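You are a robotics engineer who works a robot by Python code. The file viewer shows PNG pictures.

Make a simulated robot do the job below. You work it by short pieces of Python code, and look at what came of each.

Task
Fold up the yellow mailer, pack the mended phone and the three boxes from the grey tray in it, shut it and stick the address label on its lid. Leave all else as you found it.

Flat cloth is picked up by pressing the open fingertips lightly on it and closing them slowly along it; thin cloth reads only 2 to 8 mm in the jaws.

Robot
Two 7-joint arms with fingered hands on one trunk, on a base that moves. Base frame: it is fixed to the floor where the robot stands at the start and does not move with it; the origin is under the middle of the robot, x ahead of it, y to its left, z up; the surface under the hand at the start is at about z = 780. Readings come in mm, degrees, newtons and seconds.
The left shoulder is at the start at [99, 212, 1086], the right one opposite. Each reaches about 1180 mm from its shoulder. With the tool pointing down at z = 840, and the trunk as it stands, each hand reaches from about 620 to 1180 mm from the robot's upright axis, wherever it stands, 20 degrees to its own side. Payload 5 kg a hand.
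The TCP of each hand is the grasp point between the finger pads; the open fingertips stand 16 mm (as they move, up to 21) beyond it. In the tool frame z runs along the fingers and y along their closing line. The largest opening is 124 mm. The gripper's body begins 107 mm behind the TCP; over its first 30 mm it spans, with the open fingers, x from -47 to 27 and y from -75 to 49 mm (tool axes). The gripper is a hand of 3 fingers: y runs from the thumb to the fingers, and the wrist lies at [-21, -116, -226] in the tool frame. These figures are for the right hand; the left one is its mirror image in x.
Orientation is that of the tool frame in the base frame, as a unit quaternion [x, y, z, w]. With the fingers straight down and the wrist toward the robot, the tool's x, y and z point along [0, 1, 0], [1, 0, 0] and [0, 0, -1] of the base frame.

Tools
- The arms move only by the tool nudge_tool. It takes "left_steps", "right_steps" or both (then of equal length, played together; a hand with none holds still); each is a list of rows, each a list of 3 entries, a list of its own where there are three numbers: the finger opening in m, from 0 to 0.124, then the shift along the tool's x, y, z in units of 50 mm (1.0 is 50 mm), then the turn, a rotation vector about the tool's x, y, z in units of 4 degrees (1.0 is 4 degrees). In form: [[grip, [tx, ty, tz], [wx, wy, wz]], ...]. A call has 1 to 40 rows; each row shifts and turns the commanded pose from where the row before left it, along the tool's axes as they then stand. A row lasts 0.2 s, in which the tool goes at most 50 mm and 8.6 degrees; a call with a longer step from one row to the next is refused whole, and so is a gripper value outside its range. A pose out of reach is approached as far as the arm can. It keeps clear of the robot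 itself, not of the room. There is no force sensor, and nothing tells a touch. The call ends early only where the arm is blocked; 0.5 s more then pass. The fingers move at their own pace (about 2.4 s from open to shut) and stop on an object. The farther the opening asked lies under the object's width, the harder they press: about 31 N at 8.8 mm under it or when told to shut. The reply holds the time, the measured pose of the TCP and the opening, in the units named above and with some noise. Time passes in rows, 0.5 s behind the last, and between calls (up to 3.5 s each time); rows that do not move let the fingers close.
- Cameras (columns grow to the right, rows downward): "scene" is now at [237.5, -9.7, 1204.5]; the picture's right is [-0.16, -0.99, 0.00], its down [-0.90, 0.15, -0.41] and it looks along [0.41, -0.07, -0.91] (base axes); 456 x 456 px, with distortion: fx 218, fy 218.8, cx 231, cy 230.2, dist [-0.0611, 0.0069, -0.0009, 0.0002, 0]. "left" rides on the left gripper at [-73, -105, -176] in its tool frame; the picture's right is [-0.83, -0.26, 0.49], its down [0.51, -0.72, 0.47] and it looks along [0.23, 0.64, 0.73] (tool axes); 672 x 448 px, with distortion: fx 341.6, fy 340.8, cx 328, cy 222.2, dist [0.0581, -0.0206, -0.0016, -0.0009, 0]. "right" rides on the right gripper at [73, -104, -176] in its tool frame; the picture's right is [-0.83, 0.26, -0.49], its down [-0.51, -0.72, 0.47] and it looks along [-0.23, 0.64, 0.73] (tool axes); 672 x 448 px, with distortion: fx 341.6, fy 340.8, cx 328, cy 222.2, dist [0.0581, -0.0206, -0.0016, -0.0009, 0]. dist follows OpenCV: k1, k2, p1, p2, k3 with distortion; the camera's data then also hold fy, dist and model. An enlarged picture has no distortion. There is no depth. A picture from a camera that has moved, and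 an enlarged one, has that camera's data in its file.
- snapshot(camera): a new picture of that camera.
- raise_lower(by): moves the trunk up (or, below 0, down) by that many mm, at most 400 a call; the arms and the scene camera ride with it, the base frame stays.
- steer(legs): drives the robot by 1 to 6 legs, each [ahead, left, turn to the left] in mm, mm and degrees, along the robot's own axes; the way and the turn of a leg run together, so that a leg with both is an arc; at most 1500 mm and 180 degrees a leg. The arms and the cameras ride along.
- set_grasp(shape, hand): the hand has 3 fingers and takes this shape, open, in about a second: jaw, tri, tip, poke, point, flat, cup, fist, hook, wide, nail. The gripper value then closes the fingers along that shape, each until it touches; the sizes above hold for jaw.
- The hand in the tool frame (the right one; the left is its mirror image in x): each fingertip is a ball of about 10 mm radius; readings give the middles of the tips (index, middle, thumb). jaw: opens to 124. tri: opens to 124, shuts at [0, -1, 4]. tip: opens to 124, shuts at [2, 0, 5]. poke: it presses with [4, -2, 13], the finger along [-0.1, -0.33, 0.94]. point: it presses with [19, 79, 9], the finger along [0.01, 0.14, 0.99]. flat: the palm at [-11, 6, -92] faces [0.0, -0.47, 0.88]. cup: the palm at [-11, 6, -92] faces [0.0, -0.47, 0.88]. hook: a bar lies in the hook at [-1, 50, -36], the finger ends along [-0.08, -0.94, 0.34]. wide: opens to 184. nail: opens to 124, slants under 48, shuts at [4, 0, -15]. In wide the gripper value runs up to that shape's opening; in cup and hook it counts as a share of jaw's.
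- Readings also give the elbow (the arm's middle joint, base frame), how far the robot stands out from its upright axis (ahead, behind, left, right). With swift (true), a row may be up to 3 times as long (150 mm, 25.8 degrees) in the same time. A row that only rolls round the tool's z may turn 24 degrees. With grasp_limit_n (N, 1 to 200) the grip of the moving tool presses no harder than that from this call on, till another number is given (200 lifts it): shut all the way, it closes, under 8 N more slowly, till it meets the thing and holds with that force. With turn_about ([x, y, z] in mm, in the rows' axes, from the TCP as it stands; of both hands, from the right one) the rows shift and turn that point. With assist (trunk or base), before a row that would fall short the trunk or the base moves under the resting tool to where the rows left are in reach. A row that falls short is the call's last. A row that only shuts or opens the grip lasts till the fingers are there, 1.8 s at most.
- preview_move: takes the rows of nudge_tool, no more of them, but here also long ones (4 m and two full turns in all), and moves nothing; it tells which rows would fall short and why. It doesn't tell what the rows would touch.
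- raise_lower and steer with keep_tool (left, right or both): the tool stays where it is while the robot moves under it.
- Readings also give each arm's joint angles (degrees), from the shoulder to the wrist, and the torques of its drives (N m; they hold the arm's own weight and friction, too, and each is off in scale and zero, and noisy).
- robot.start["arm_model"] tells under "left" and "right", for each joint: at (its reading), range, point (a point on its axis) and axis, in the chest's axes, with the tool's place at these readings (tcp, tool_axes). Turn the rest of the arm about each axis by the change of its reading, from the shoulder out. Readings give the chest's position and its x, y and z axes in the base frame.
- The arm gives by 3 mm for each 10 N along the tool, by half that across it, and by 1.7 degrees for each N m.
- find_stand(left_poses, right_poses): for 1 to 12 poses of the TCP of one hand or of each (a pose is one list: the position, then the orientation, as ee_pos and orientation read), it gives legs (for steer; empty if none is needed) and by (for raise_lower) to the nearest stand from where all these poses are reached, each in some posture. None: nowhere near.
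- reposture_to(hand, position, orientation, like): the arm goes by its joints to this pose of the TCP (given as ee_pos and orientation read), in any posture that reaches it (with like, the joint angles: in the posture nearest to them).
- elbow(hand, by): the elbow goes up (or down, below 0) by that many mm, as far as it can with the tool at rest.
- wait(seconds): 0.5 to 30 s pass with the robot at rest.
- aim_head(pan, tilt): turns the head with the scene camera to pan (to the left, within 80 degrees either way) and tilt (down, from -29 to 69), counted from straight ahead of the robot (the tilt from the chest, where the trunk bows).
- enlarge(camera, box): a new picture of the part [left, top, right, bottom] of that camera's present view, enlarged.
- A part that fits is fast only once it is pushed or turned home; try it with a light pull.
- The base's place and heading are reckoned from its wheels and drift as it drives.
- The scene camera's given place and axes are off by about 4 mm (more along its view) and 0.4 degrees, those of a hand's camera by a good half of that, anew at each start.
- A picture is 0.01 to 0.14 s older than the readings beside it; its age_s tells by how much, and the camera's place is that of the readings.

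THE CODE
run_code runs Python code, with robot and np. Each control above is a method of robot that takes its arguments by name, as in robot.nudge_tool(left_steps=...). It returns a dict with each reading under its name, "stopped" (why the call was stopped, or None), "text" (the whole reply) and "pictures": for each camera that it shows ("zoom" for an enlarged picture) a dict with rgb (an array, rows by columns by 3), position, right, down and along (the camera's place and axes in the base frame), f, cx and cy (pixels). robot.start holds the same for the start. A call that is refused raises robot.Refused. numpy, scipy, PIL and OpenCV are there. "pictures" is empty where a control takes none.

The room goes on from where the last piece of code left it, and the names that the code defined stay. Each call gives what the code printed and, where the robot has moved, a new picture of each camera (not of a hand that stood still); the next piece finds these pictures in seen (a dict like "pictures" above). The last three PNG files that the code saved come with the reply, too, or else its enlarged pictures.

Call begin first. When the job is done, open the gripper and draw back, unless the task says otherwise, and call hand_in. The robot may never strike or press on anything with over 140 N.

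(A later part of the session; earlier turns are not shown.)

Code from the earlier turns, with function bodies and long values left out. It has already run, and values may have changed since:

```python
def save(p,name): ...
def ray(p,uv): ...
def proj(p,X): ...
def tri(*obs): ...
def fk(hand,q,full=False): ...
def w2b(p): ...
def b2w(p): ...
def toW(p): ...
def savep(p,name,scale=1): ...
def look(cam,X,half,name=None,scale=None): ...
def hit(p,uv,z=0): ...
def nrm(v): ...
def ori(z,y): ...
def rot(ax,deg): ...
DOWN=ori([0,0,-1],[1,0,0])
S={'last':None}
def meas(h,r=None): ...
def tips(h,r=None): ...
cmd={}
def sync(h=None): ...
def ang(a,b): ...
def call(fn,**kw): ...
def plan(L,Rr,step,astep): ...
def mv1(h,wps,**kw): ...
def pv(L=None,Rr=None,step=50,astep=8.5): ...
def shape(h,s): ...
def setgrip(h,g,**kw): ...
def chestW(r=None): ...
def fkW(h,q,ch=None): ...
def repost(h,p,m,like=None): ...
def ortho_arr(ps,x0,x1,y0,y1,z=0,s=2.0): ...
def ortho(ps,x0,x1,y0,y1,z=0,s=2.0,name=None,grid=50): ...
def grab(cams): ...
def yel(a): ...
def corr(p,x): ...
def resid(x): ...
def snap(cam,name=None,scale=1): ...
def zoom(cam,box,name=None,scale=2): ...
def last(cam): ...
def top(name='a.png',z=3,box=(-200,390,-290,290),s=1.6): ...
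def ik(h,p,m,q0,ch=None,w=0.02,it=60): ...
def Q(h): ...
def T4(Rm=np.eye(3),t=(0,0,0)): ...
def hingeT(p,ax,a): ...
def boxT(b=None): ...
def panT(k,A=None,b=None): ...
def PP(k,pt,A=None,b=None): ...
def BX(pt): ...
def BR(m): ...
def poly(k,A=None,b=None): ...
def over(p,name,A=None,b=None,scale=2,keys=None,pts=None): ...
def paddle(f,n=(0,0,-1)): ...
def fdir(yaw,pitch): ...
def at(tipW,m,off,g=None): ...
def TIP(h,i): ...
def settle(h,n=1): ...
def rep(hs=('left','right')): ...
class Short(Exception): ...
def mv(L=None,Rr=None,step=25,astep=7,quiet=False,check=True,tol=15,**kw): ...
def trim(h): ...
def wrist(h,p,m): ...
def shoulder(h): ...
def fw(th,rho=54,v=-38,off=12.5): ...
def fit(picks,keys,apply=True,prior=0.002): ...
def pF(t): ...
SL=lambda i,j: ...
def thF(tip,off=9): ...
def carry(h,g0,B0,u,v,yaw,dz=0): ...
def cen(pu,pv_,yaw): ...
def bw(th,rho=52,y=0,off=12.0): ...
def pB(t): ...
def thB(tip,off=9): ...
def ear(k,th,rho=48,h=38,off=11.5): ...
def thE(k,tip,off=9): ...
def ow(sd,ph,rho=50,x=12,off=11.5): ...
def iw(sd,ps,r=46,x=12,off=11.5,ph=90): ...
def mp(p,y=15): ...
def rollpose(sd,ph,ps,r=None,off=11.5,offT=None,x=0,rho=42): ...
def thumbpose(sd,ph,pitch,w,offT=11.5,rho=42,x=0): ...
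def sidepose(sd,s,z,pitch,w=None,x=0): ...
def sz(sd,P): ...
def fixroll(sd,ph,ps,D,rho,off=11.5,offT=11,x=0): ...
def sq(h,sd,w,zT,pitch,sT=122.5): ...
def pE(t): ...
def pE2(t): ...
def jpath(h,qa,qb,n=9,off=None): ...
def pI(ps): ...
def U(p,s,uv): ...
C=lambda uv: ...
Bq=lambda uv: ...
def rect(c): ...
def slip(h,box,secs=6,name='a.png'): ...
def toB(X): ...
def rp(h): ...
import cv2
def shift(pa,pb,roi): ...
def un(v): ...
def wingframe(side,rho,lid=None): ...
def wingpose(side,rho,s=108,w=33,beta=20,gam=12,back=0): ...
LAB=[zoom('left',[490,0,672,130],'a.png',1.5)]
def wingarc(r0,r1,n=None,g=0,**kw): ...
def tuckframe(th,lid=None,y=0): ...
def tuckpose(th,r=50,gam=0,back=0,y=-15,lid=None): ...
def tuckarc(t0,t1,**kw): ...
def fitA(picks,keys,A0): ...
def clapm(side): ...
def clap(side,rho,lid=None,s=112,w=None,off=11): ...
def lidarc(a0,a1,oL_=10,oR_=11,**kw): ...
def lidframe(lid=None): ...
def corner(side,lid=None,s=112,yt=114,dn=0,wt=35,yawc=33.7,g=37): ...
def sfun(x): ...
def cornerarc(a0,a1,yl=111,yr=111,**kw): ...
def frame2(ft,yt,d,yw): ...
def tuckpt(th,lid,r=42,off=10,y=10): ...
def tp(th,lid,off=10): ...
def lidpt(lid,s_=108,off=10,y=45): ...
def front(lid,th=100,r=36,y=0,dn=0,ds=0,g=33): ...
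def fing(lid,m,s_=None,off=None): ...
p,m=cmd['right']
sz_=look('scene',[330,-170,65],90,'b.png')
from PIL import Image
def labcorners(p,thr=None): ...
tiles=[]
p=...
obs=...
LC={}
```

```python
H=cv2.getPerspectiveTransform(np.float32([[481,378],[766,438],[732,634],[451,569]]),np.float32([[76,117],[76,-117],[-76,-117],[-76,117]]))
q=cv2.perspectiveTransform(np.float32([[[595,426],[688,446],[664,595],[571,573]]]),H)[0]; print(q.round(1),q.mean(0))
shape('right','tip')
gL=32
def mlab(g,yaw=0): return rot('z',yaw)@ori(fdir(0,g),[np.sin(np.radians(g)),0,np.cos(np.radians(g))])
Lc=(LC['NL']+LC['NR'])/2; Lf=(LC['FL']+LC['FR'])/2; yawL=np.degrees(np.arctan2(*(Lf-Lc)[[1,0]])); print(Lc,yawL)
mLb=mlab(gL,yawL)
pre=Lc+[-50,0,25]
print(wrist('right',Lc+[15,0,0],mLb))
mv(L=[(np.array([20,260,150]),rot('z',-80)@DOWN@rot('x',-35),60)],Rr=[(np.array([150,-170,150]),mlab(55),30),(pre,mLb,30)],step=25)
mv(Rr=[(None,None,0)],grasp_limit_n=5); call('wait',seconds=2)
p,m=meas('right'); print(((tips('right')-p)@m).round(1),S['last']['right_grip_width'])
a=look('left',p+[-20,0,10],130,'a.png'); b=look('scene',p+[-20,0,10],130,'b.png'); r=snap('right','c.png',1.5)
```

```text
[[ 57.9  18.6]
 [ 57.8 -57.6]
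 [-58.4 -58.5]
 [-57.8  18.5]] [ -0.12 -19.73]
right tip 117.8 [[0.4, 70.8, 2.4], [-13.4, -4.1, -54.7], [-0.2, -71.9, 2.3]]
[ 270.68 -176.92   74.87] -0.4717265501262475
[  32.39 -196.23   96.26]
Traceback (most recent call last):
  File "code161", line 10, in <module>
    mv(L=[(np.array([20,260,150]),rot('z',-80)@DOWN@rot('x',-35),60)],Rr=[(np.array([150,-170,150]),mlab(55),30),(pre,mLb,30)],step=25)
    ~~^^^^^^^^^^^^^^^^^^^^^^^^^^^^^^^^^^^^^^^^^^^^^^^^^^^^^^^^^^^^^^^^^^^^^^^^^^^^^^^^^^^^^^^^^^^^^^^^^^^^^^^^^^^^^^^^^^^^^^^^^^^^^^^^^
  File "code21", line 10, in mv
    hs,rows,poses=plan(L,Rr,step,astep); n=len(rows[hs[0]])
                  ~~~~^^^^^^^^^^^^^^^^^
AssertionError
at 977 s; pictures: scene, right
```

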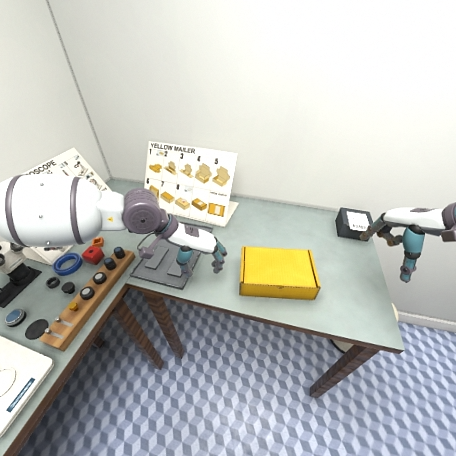

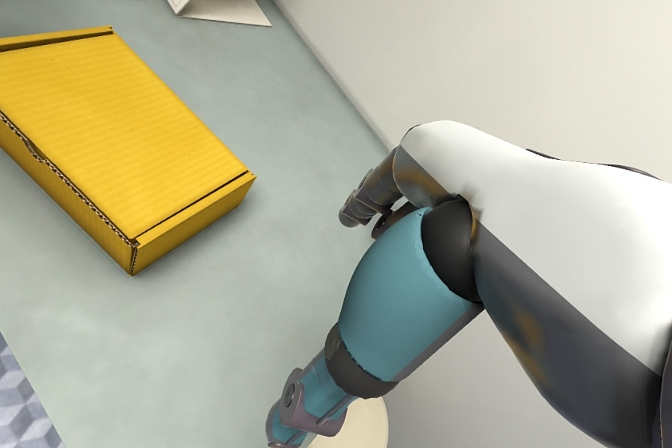

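```python
mv(L=[(np.array([20,260,150]),rot('z',-80)@DOWN@rot('x',-35),60)],Rr=[(np.array([150,-170,160]),mlab(55),30)],step=25)
r_=call('elbow',hand='right',by=150); print(r_['text'][:150]); sync('right'); rep(('right',))
mv(Rr=[(pre,mLb,30)],step=20)
mv(Rr=[(None,None,0)],grasp_limit_n=5); call('wait',seconds=2)
p,m=meas('right'); print(((tips('right')-p)@m).round(1),S['last']['right_grip_width'])
a=look('left',p+[-20,0,10],130,'a.png'); b=look('scene',p+[-20,0,10],130,'b.png'); r=snap('right','c.png',1.5)
```

```text
left pos [ 19.  260.8 148.7] err [-1.   0.8 -1.3] ang 0.3 w 58.5 q [ 91  63 -78 104 -32  38  98] elb [-349  745  343]
    tips [[16.3, 224.7, 167.0], [40.3, 228.2, 167.7], [13.7, 290.9, 122.2]]
right pos [ 148.8 -168.1  160.5] err [-1.2  1.9  0.5] ang 0.1 w 25.5 q [ 42  21  -1 117  12 -58  12] elb [-432 -258   27]
    tips [[171.8, -166.5, 169.8], [112.3, -181.0, 205.4], [131.0, -168.1, 142.8]]
time_s: 984.0
left_ee_pos: [497.0, 25.9, 929.6]
left_orientation: [0.947, -0.111, -0.033, 0.3]
left_grip_width: 58.5
left_shape: jaw
left_fingertips: 
right pos [ 149.1 -167.8  160.2] err [0. 0. 0.] ang 0.0 w 28.9 q [ 51  49 -28 117   7 -53  50] elb [-421 -440  164]
    tips [[170.7, -167.5, 169.7], [113.6, -180.8, 203.5], [131.3, -167.7, 142.5]]
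right pos [ 221.5 -177.8   99.9] err [ 0.8 -0.9  0. ] ang 0.2 w 29.2 q [ 40  29 -14 100 -32 -20  61] elb [-452 -308   44]
    tips [[237.8, -177.6, 117.1], [171.9, -190.4, 126.0], [212.0, -177.8, 76.7]]
right pos [ 222.4 -177.3   99.8] err [ 1.7 -0.4 -0.1] ang 0.3 w 0.1 q [ 40  29 -14 100 -33 -20  61] elb [-453 -307   44]
    tips [[230.6, -173.2, 101.3], [169.1, -189.8, 127.3], [220.5, -177.6, 89.9]]
[[  3.7   5.2   4.4]
 [-12.6  -5.2 -57.2]
 [ -0.2 -11.    4.2]] 0.1
at 993 s; pictures: scene, right, left, a.png, b.png, c.png
```

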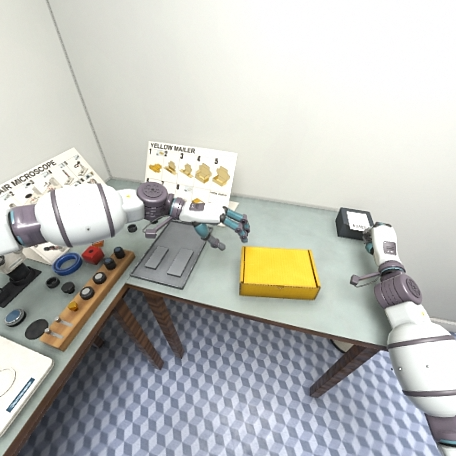

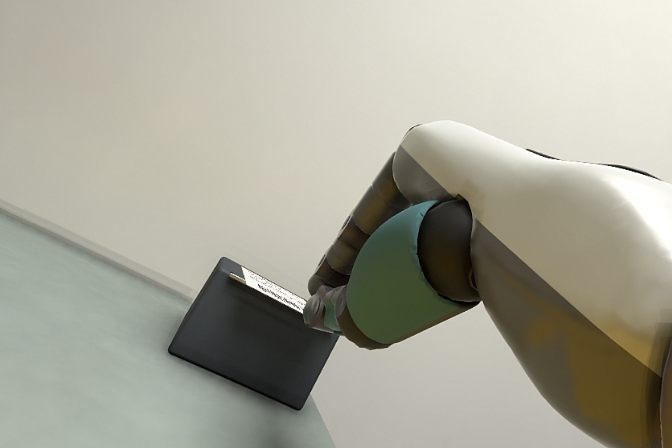

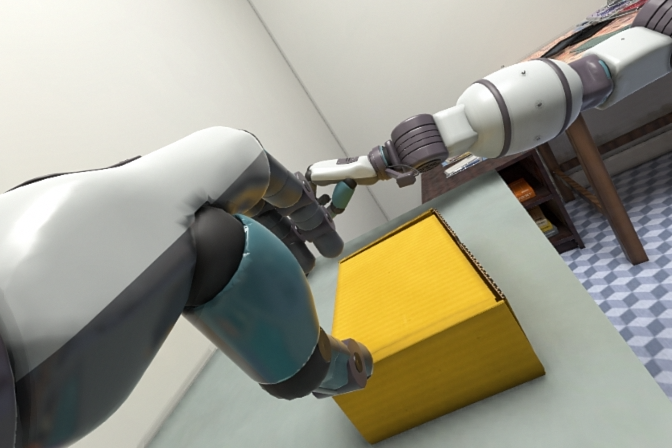

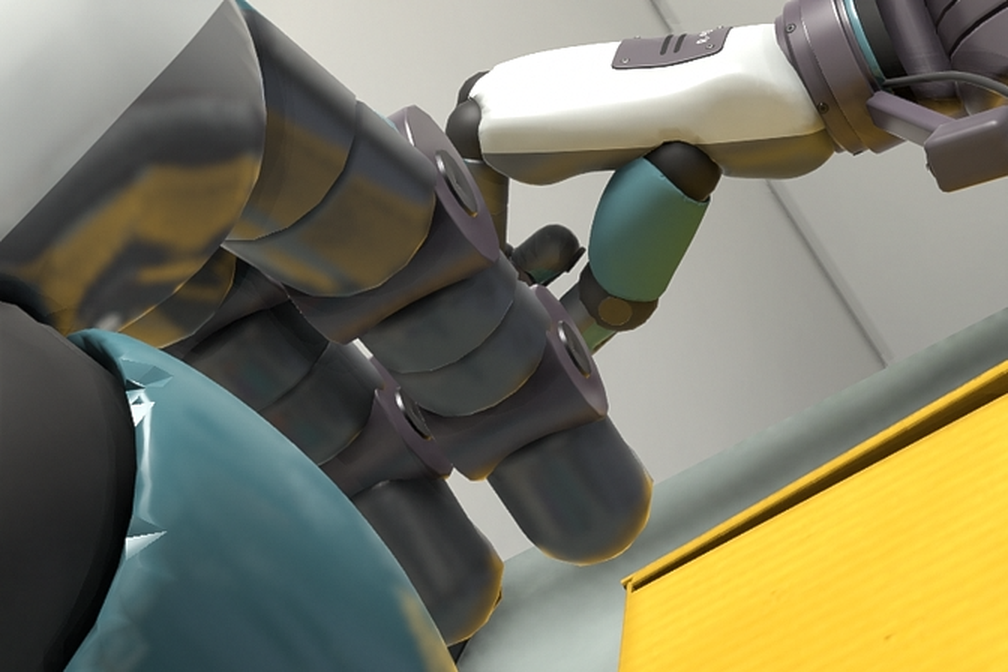

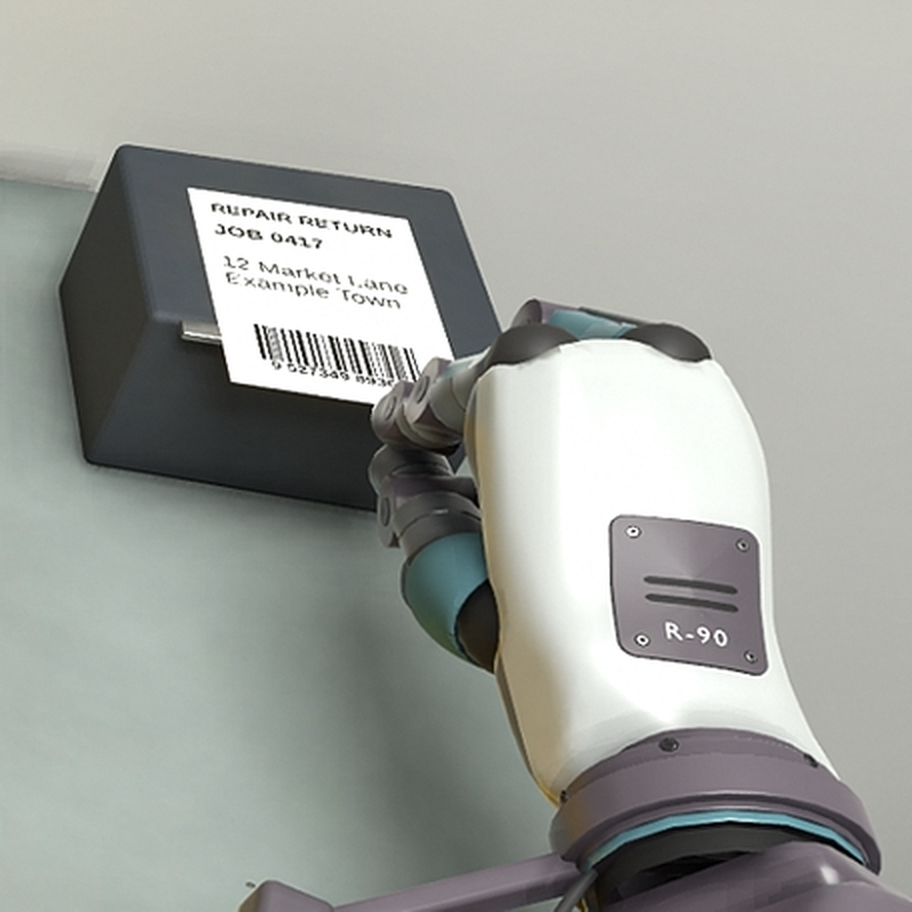

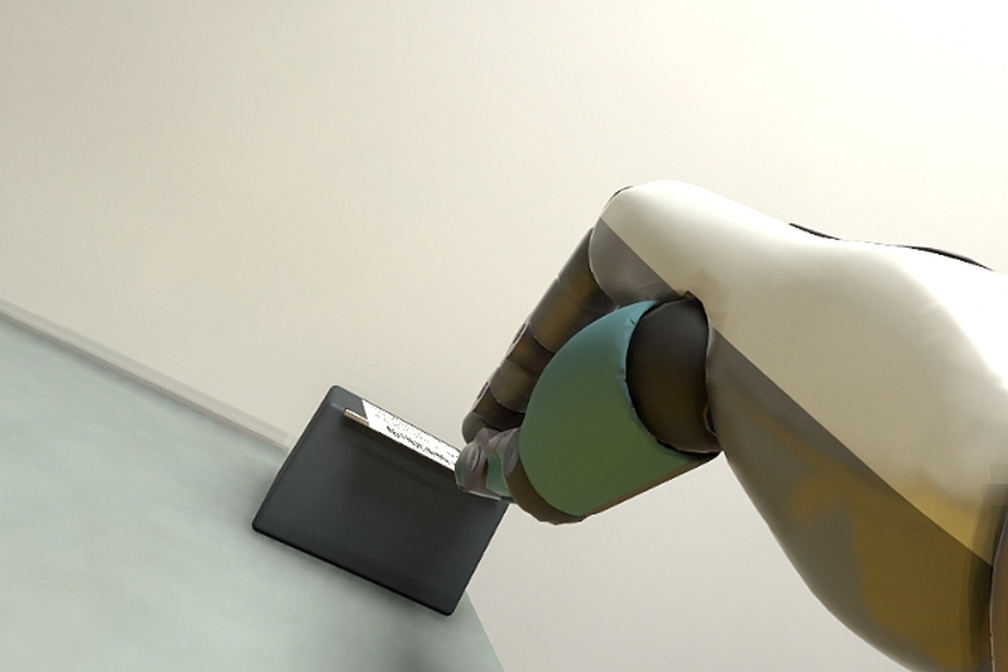

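```python
shape('right','jaw')
mv(Rr=[(None,None,24)],quiet=True); call('wait',seconds=1.2)
gL=35; mLb=mlab(gL,yawL)
mv(Rr=[(pre,mLb,24)],quiet=True)
r_=call('elbow',hand='right',by=200); sync('right'); rep(('right',))
def fore(h):
    p,m=meas(h); w_=wrist(h,p,m); e_=b2w(S['last'][h+'_elbow']); out=[]
    for t in np.linspace(0,1,7): out.append((w_+(e_-w_)*t).round().tolist())
    return out
print(fore('right'))
# left hand as a side camera
mv(L=[(np.array([170,170,130]),rot('z',-55)@DOWN@rot('x',-35),60)],step=25)
l=snap('left','a.png',1.5)
```

```text
right jaw 115.5 [[7.6, 65.7, 6.8], [-15.8, 67.3, 4.9], [-0.3, -67.5, 3.5]]
right pos [ 222.4 -177.5   99.8] err [0. 0. 0.] ang 0.0 w 24.8 q [ 74  56 -72 100 -44 -46 112] elb [-356 -465  258]
    tips [[238.3, -169.3, 115.4], [238.7, -192.5, 115.4], [212.7, -177.5, 80.1]]
[[-29.0, -197.0, 134.0], [-84.0, -241.0, 155.0], [-138.0, -286.0, 175.0], [-193.0, -331.0, 196.0], [-247.0, -376.0, 217.0], [-302.0, -421.0, 237.0], [-356.0, -465.0, 258.0]]
left pos [169.5 170.9 129.7] err [-0.5  0.9 -0.3] ang 0.3 w 58.5 q [105  48 -96  96 -42   6 120] elb [-240  666  368]
    tips [[182.3, 137.0, 148.1], [202.6, 150.4, 148.7], [152.0, 195.9, 103.1]]
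at 1005 s; pictures: scene, right, left, a.png
```

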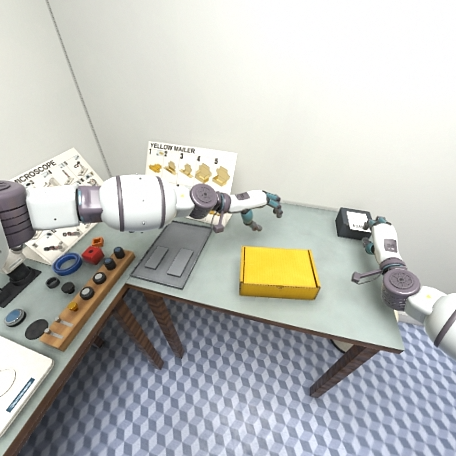

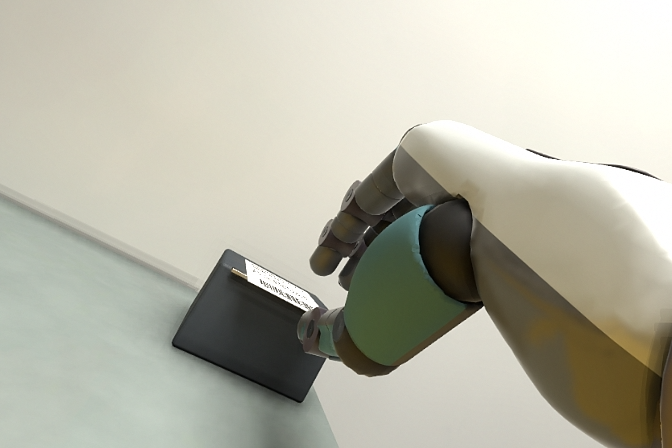

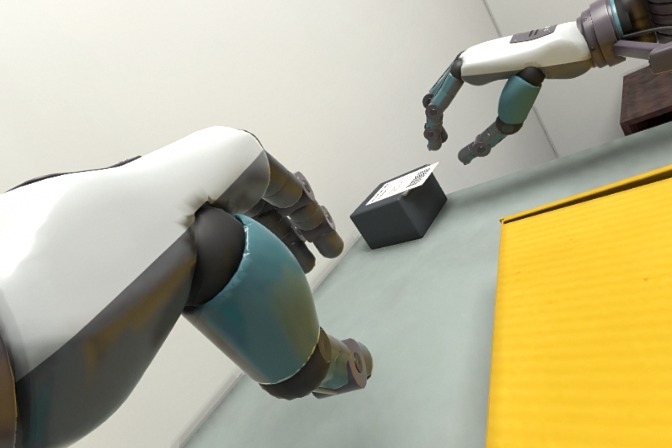

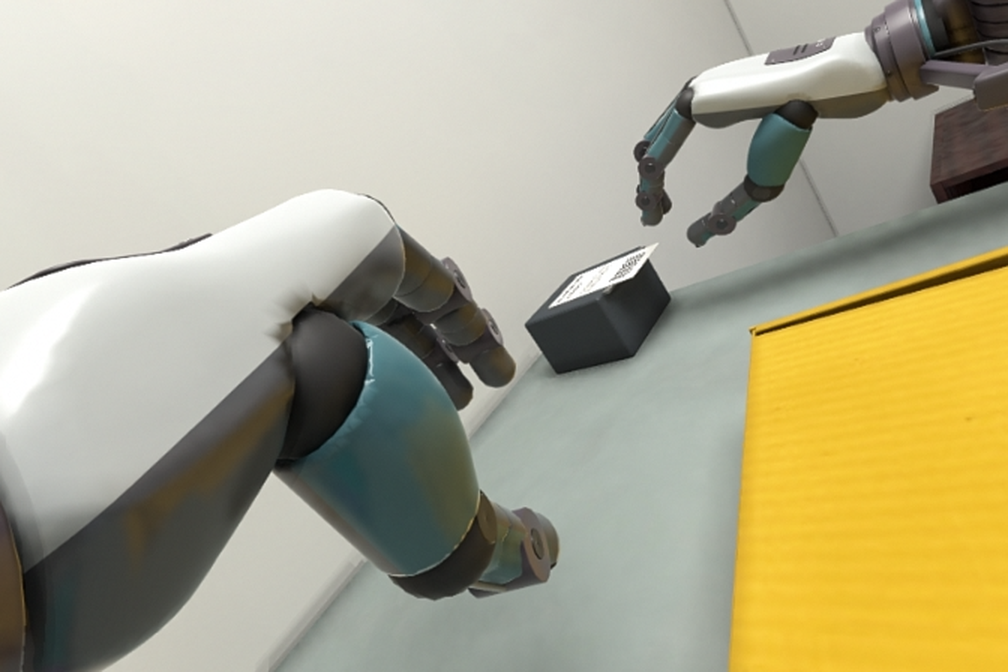

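```python
print(l['position'] if 'position' in l else None, (meas('left')[0]+meas('left')[1]@np.array([-73,-105,-176])).round())
oG=np.array([0,0,4.3])
Gp=np.array([285.5,Lc[1]+2,73.8])
mv(Rr=[at(Gp+[-45,0,0],mLb,oG,24)],step=12)
trim('right'); print(fore('right'))
a=look('left',Gp,70,'a.png')
mv(Rr=[at(Gp,mLb,oG,24)],step=8)
print(fore('right'))
b=look('left',Gp,70,'b.png'); r=zoom('right',[200,200,420,380],'c.png',1.5)
```

```text
[  0.02 285.61 218.72] [  2. 282. 213.]
right pos [ 236.8 -176.    76.6] err [-0.2 -1.1  0.3] ang 0.2 w 24.8 q [ 74  54 -72  96 -46 -46 114] elb [-347 -452  243]
    tips [[252.6, -167.7, 92.2], [253.2, -190.9, 92.2], [227.1, -176.0, 56.9]]
right pos [ 236.1 -172.8   75.9] err [-0.9  2.1 -0.4] ang 0.1 w 24.8 q [ 74  54 -72  96 -46 -46 114] elb [-349 -453  239]
    tips [[251.9, -164.5, 91.5], [252.4, -187.7, 91.5], [226.3, -172.8, 56.2]]
[[-16.0, -193.0, 110.0], [-71.0, -236.0, 132.0], [-127.0, -280.0, 153.0], [-182.0, -323.0, 175.0], [-238.0, -366.0, 196.0], [-293.0, -410.0, 217.0], [-349.0, -453.0, 239.0]]
right pos [ 280.3 -173.2   75.7] err [-1.7  1.7 -0.6] ang 0.1 w 24.8 q [ 77  50 -72  89 -46 -42 115] elb [-322 -428  238]
    tips [[296.1, -164.9, 91.3], [296.6, -188.1, 91.3], [270.6, -173.2, 56.0]]
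[[29.0, -193.0, 110.0], [-30.0, -232.0, 131.0], [-88.0, -271.0, 153.0], [-147.0, -311.0, 174.0], [-205.0, -350.0, 195.0], [-264.0, -389.0, 216.0], [-322.0, -428.0, 238.0]]
at 1009 s; pictures: scene, right, a.png, b.png, c.png
```

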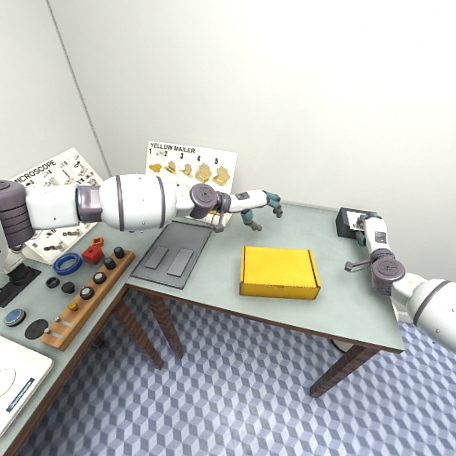

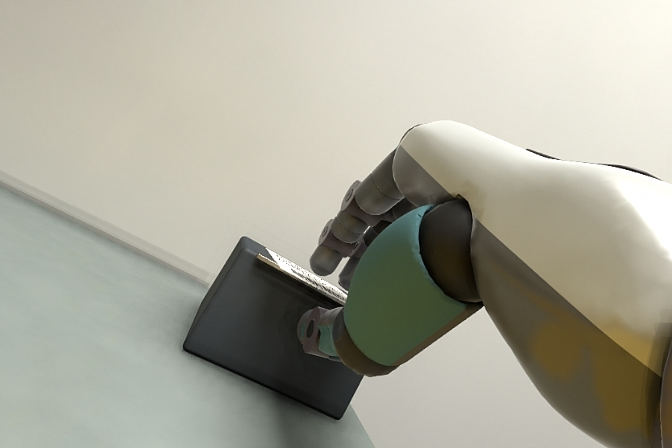

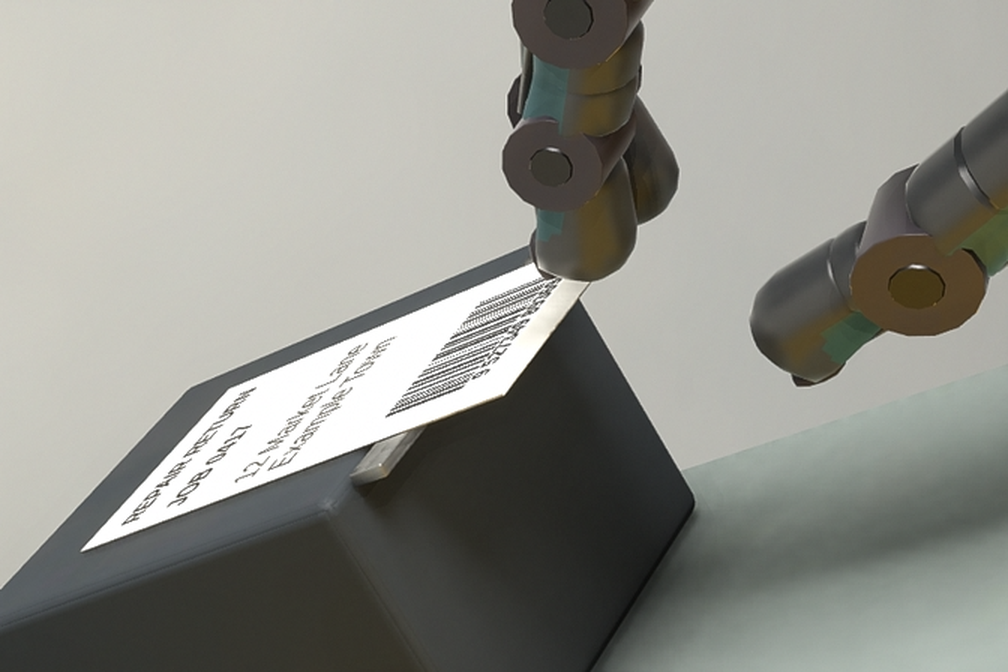

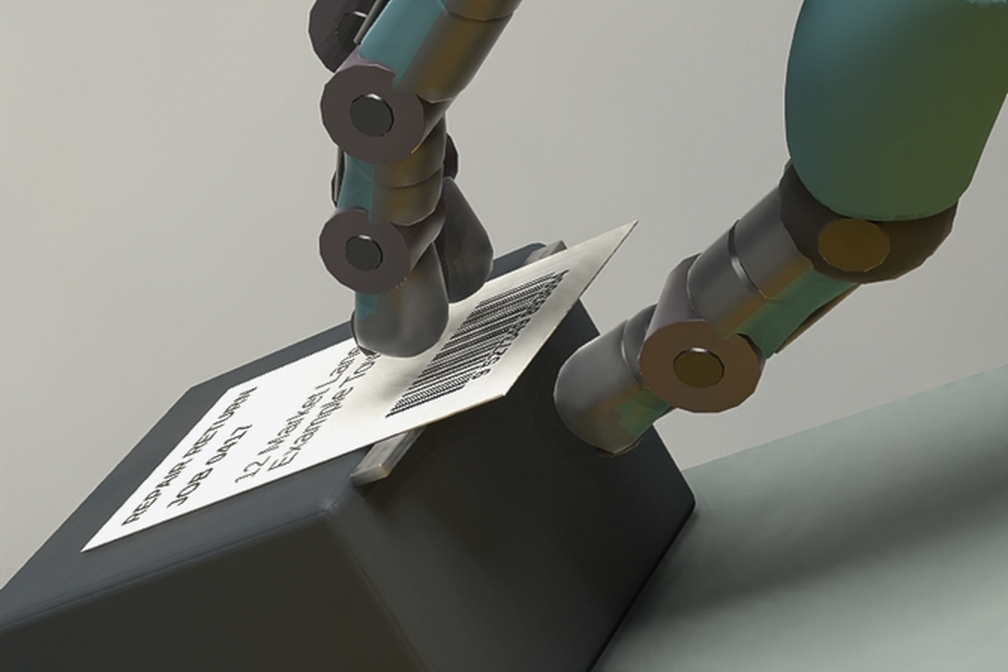

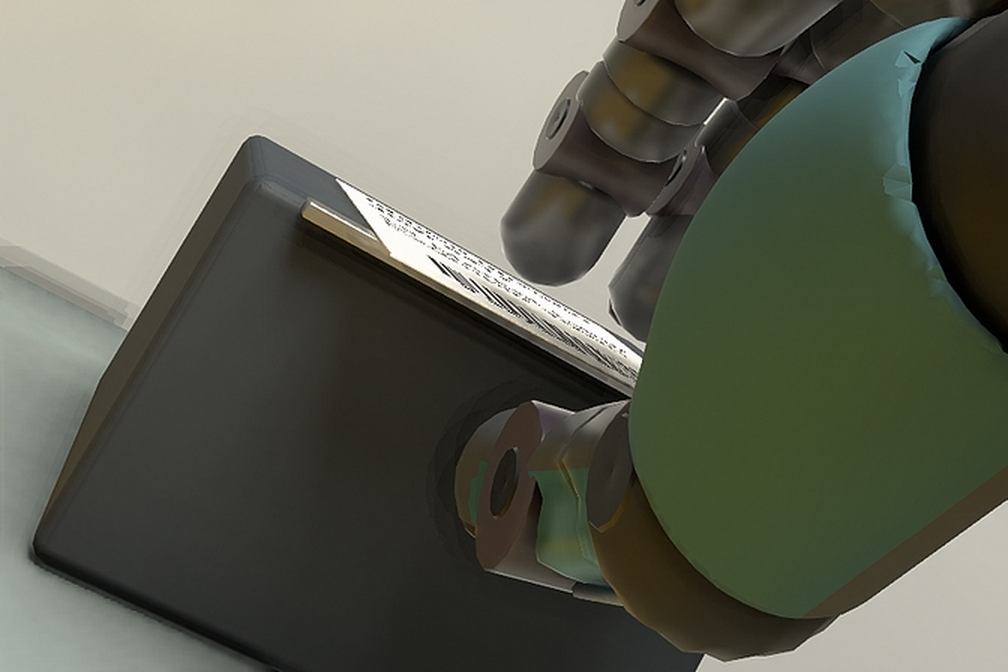

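```python
mv(Rr=[at(Gp+[2.5,-1,0.5],mLb,oG,24)],step=8,quiet=True)
mv(Rr=[(None,None,0)],grasp_limit_n=6); call('wait',seconds=2.0); rep(('right',))
b=look('left',Gp,70,'b.png'); r=zoom('right',[200,200,420,380],'c.png',1.5); a=look('scene',Gp+[30,0,0],100,'a.png')
```

```text
right pos [ 282.3 -174.5   78.1] err [-2.2  1.4  1.3] ang 0.3 w 3.3 q [ 77  50 -72  89 -47 -42 115] elb [-322 -431  237]
    tips [[292.8, -165.5, 83.3], [293.1, -190.2, 84.4], [277.7, -174.3, 64.5]]
right pos [ 282.2 -174.5   78.1] err [-2.3  1.3  1.3] ang 0.5 w 3.1 q [ 77  50 -72  89 -47 -42 115] elb [-322 -431  237]
    tips [[292.7, -165.5, 83.3], [293.0, -190.2, 84.4], [277.7, -174.3, 64.5]]
at 1013 s; pictures: scene, right, b.png, c.png, a.png
```

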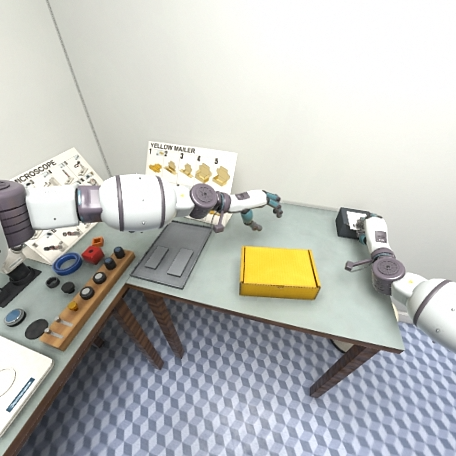

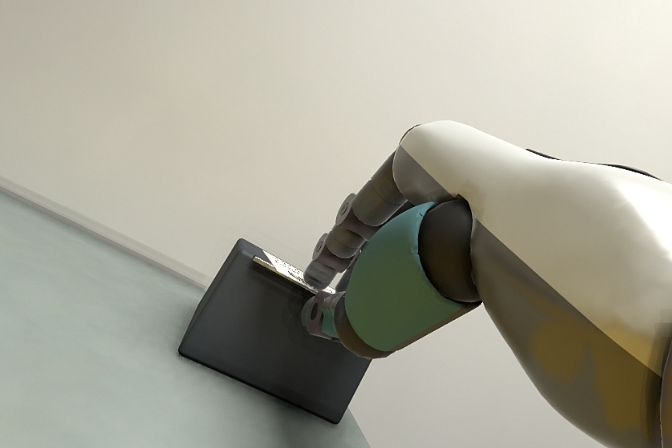

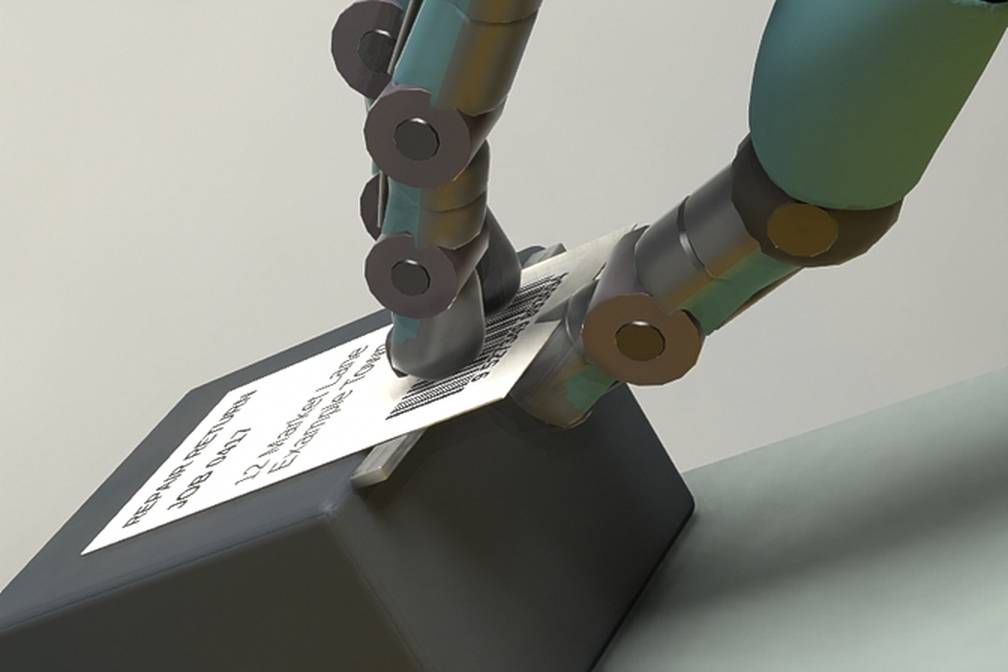

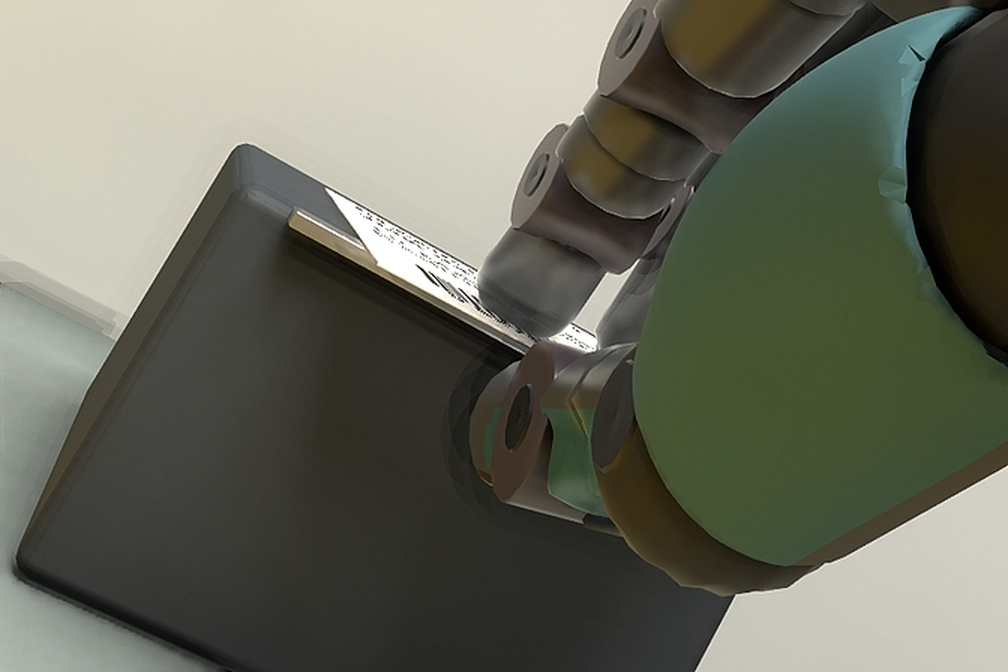

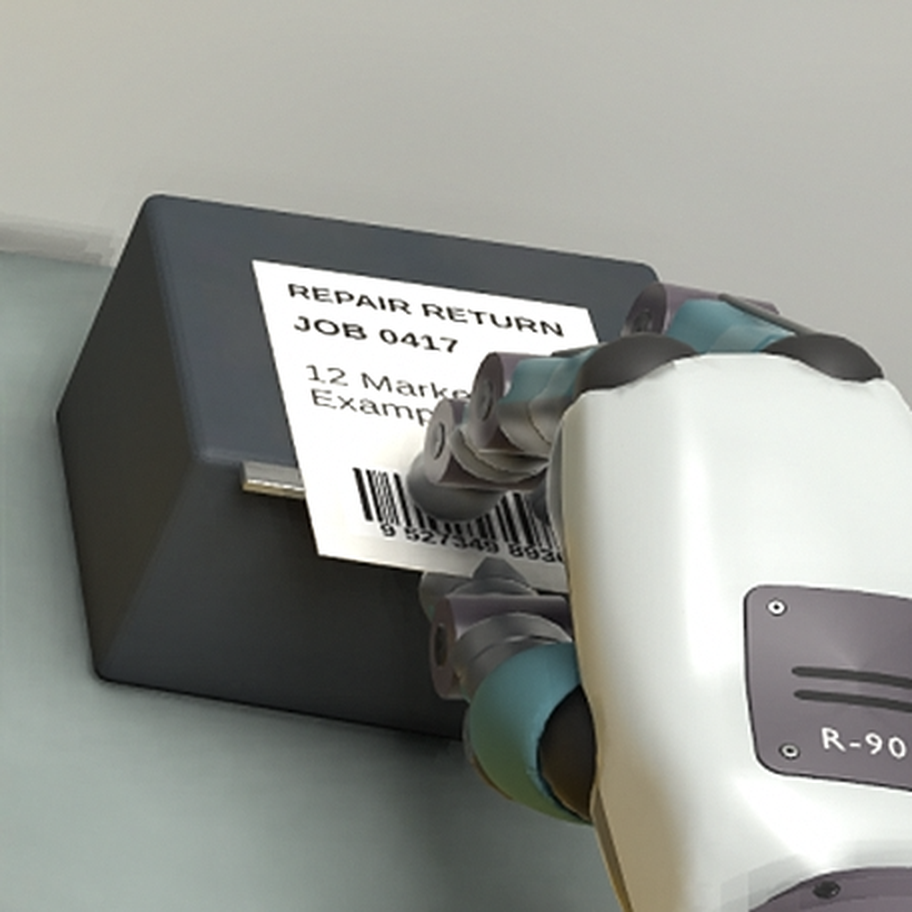

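```python
p0,m0=cmd['right']; g0=p0+m0@oG
piv=np.array([385.8,g0[1]-0.8,74.0])
def peel(t,g=None):
    Rm=rot('y',t)   # far end down, near end up
    return at(piv+Rm@(g0-piv),mlab(gL if g is None else g,yawL),oG,0)
print(peel(10)[0]-p0)
mv(Rr=[peel(t) for t in [2,4,6,8,10]],step=4)
b=look('left',Gp+[30,0,10],90,'b.png'); r=zoom('right',[160,200,420,420],'c.png',1.5); a=look('scene',Gp+[30,0,0],100,'a.png')
```

```text
[ 1.54  0.   16.98]
right pos [ 284.7 -175.4   93.6] err [-1.3  0.4 -0.1] ang 0.2 w 5.7 q [ 78  50 -72  90 -44 -41 113] elb [-317 -435  242]
    tips [[292.7, -167.6, 97.5], [294.8, -190.8, 100.2], [279.4, -175.3, 83.0]]
at 1014 s; pictures: scene, right, b.png, c.png, a.png
```

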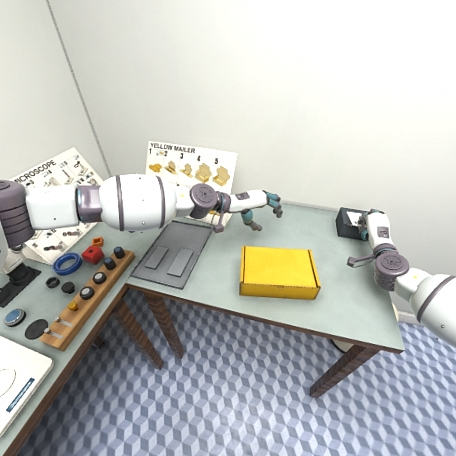

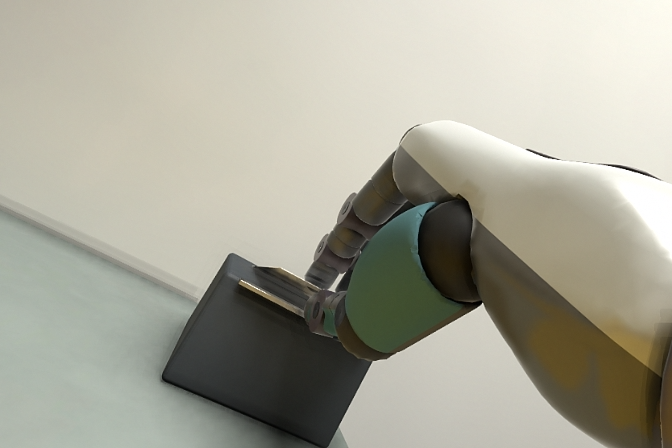

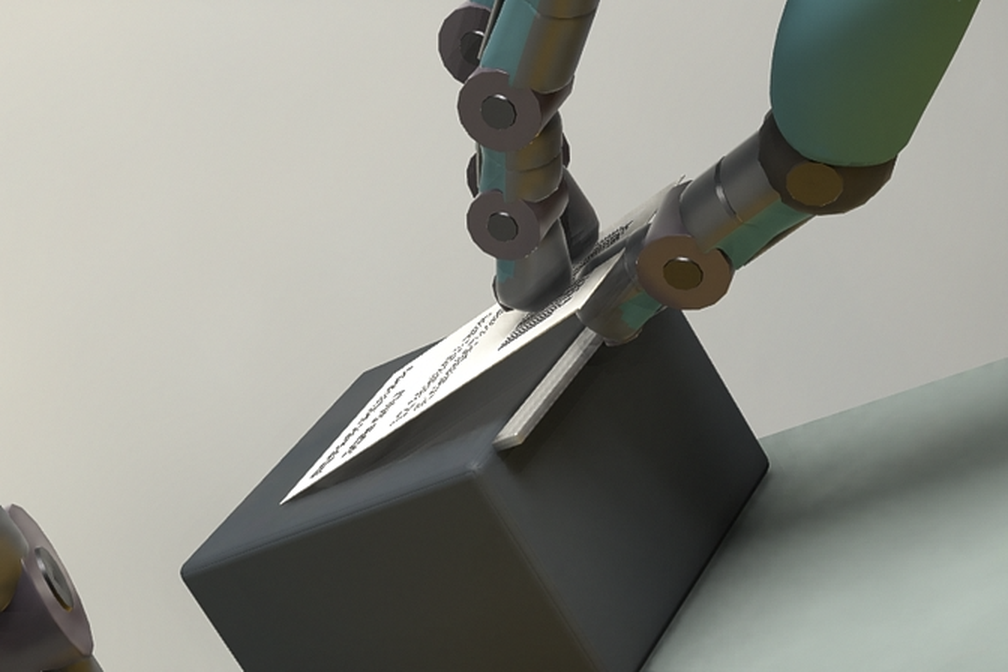

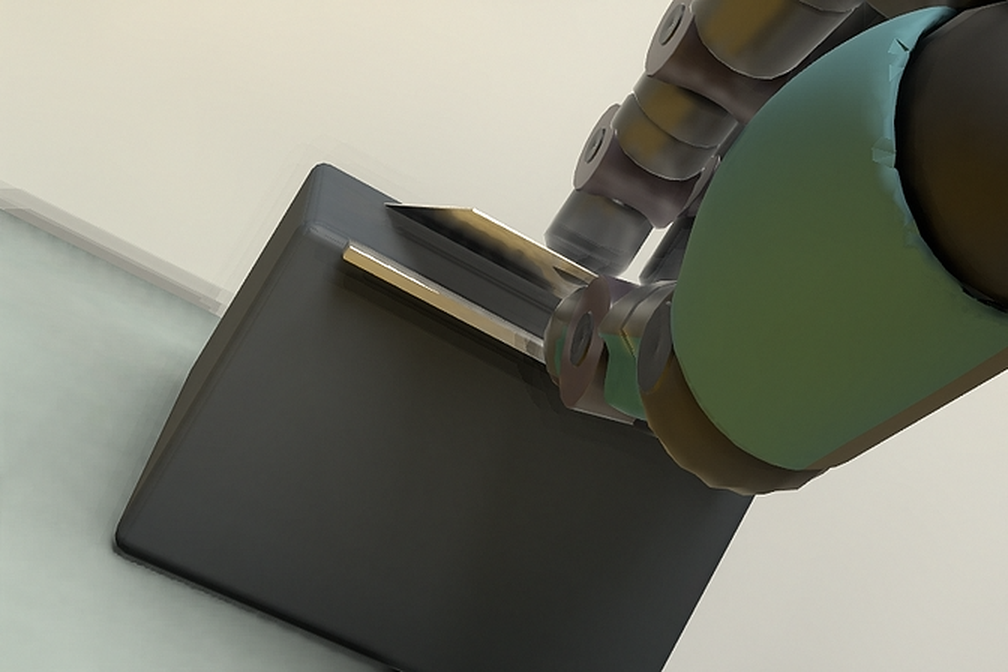

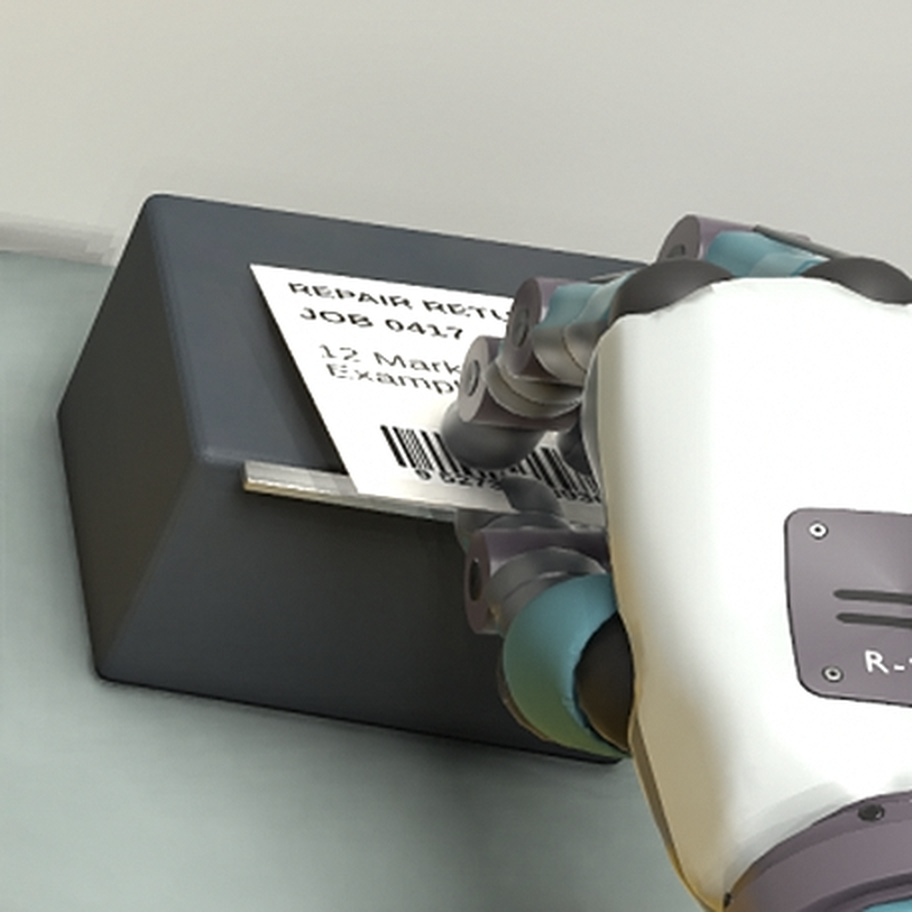

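```python
mv(Rr=[peel(t) for t in np.linspace(12,26,8)],step=4)
a=look('left',Gp+[40,0,25],90,'a.png')
p,m=cmd['right']
mv(Rr=[(p+[0,0,15],m,0),(p+[-5,0,45],m,0)],step=4)
b=look('left',Gp+[40,0,55],90,'b.png'); r=snap('right','c.png',1.5)
```

```text
right pos [ 294.3 -174.5  119.9] err [-0.2  1.4  0.3] ang 0.2 w 4.7 q [ 80  51 -72  91 -40 -41 110] elb [-315 -437  256]
    tips [[300.7, -167.6, 122.3], [304.4, -189.9, 126.6], [289.7, -174.6, 110.9]]
right pos [ 288.4 -174.5  166. ] err [-1.1  1.4  1.4] ang 0.2 w 1.5 q [ 83  53 -72  95 -34 -42 106] elb [-315 -449  278]
    tips [[295.0, -166.6, 167.9], [297.3, -190.8, 172.0], [285.0, -174.0, 156.0]]
at 1019 s; pictures: scene, right, a.png, b.png, c.png
```

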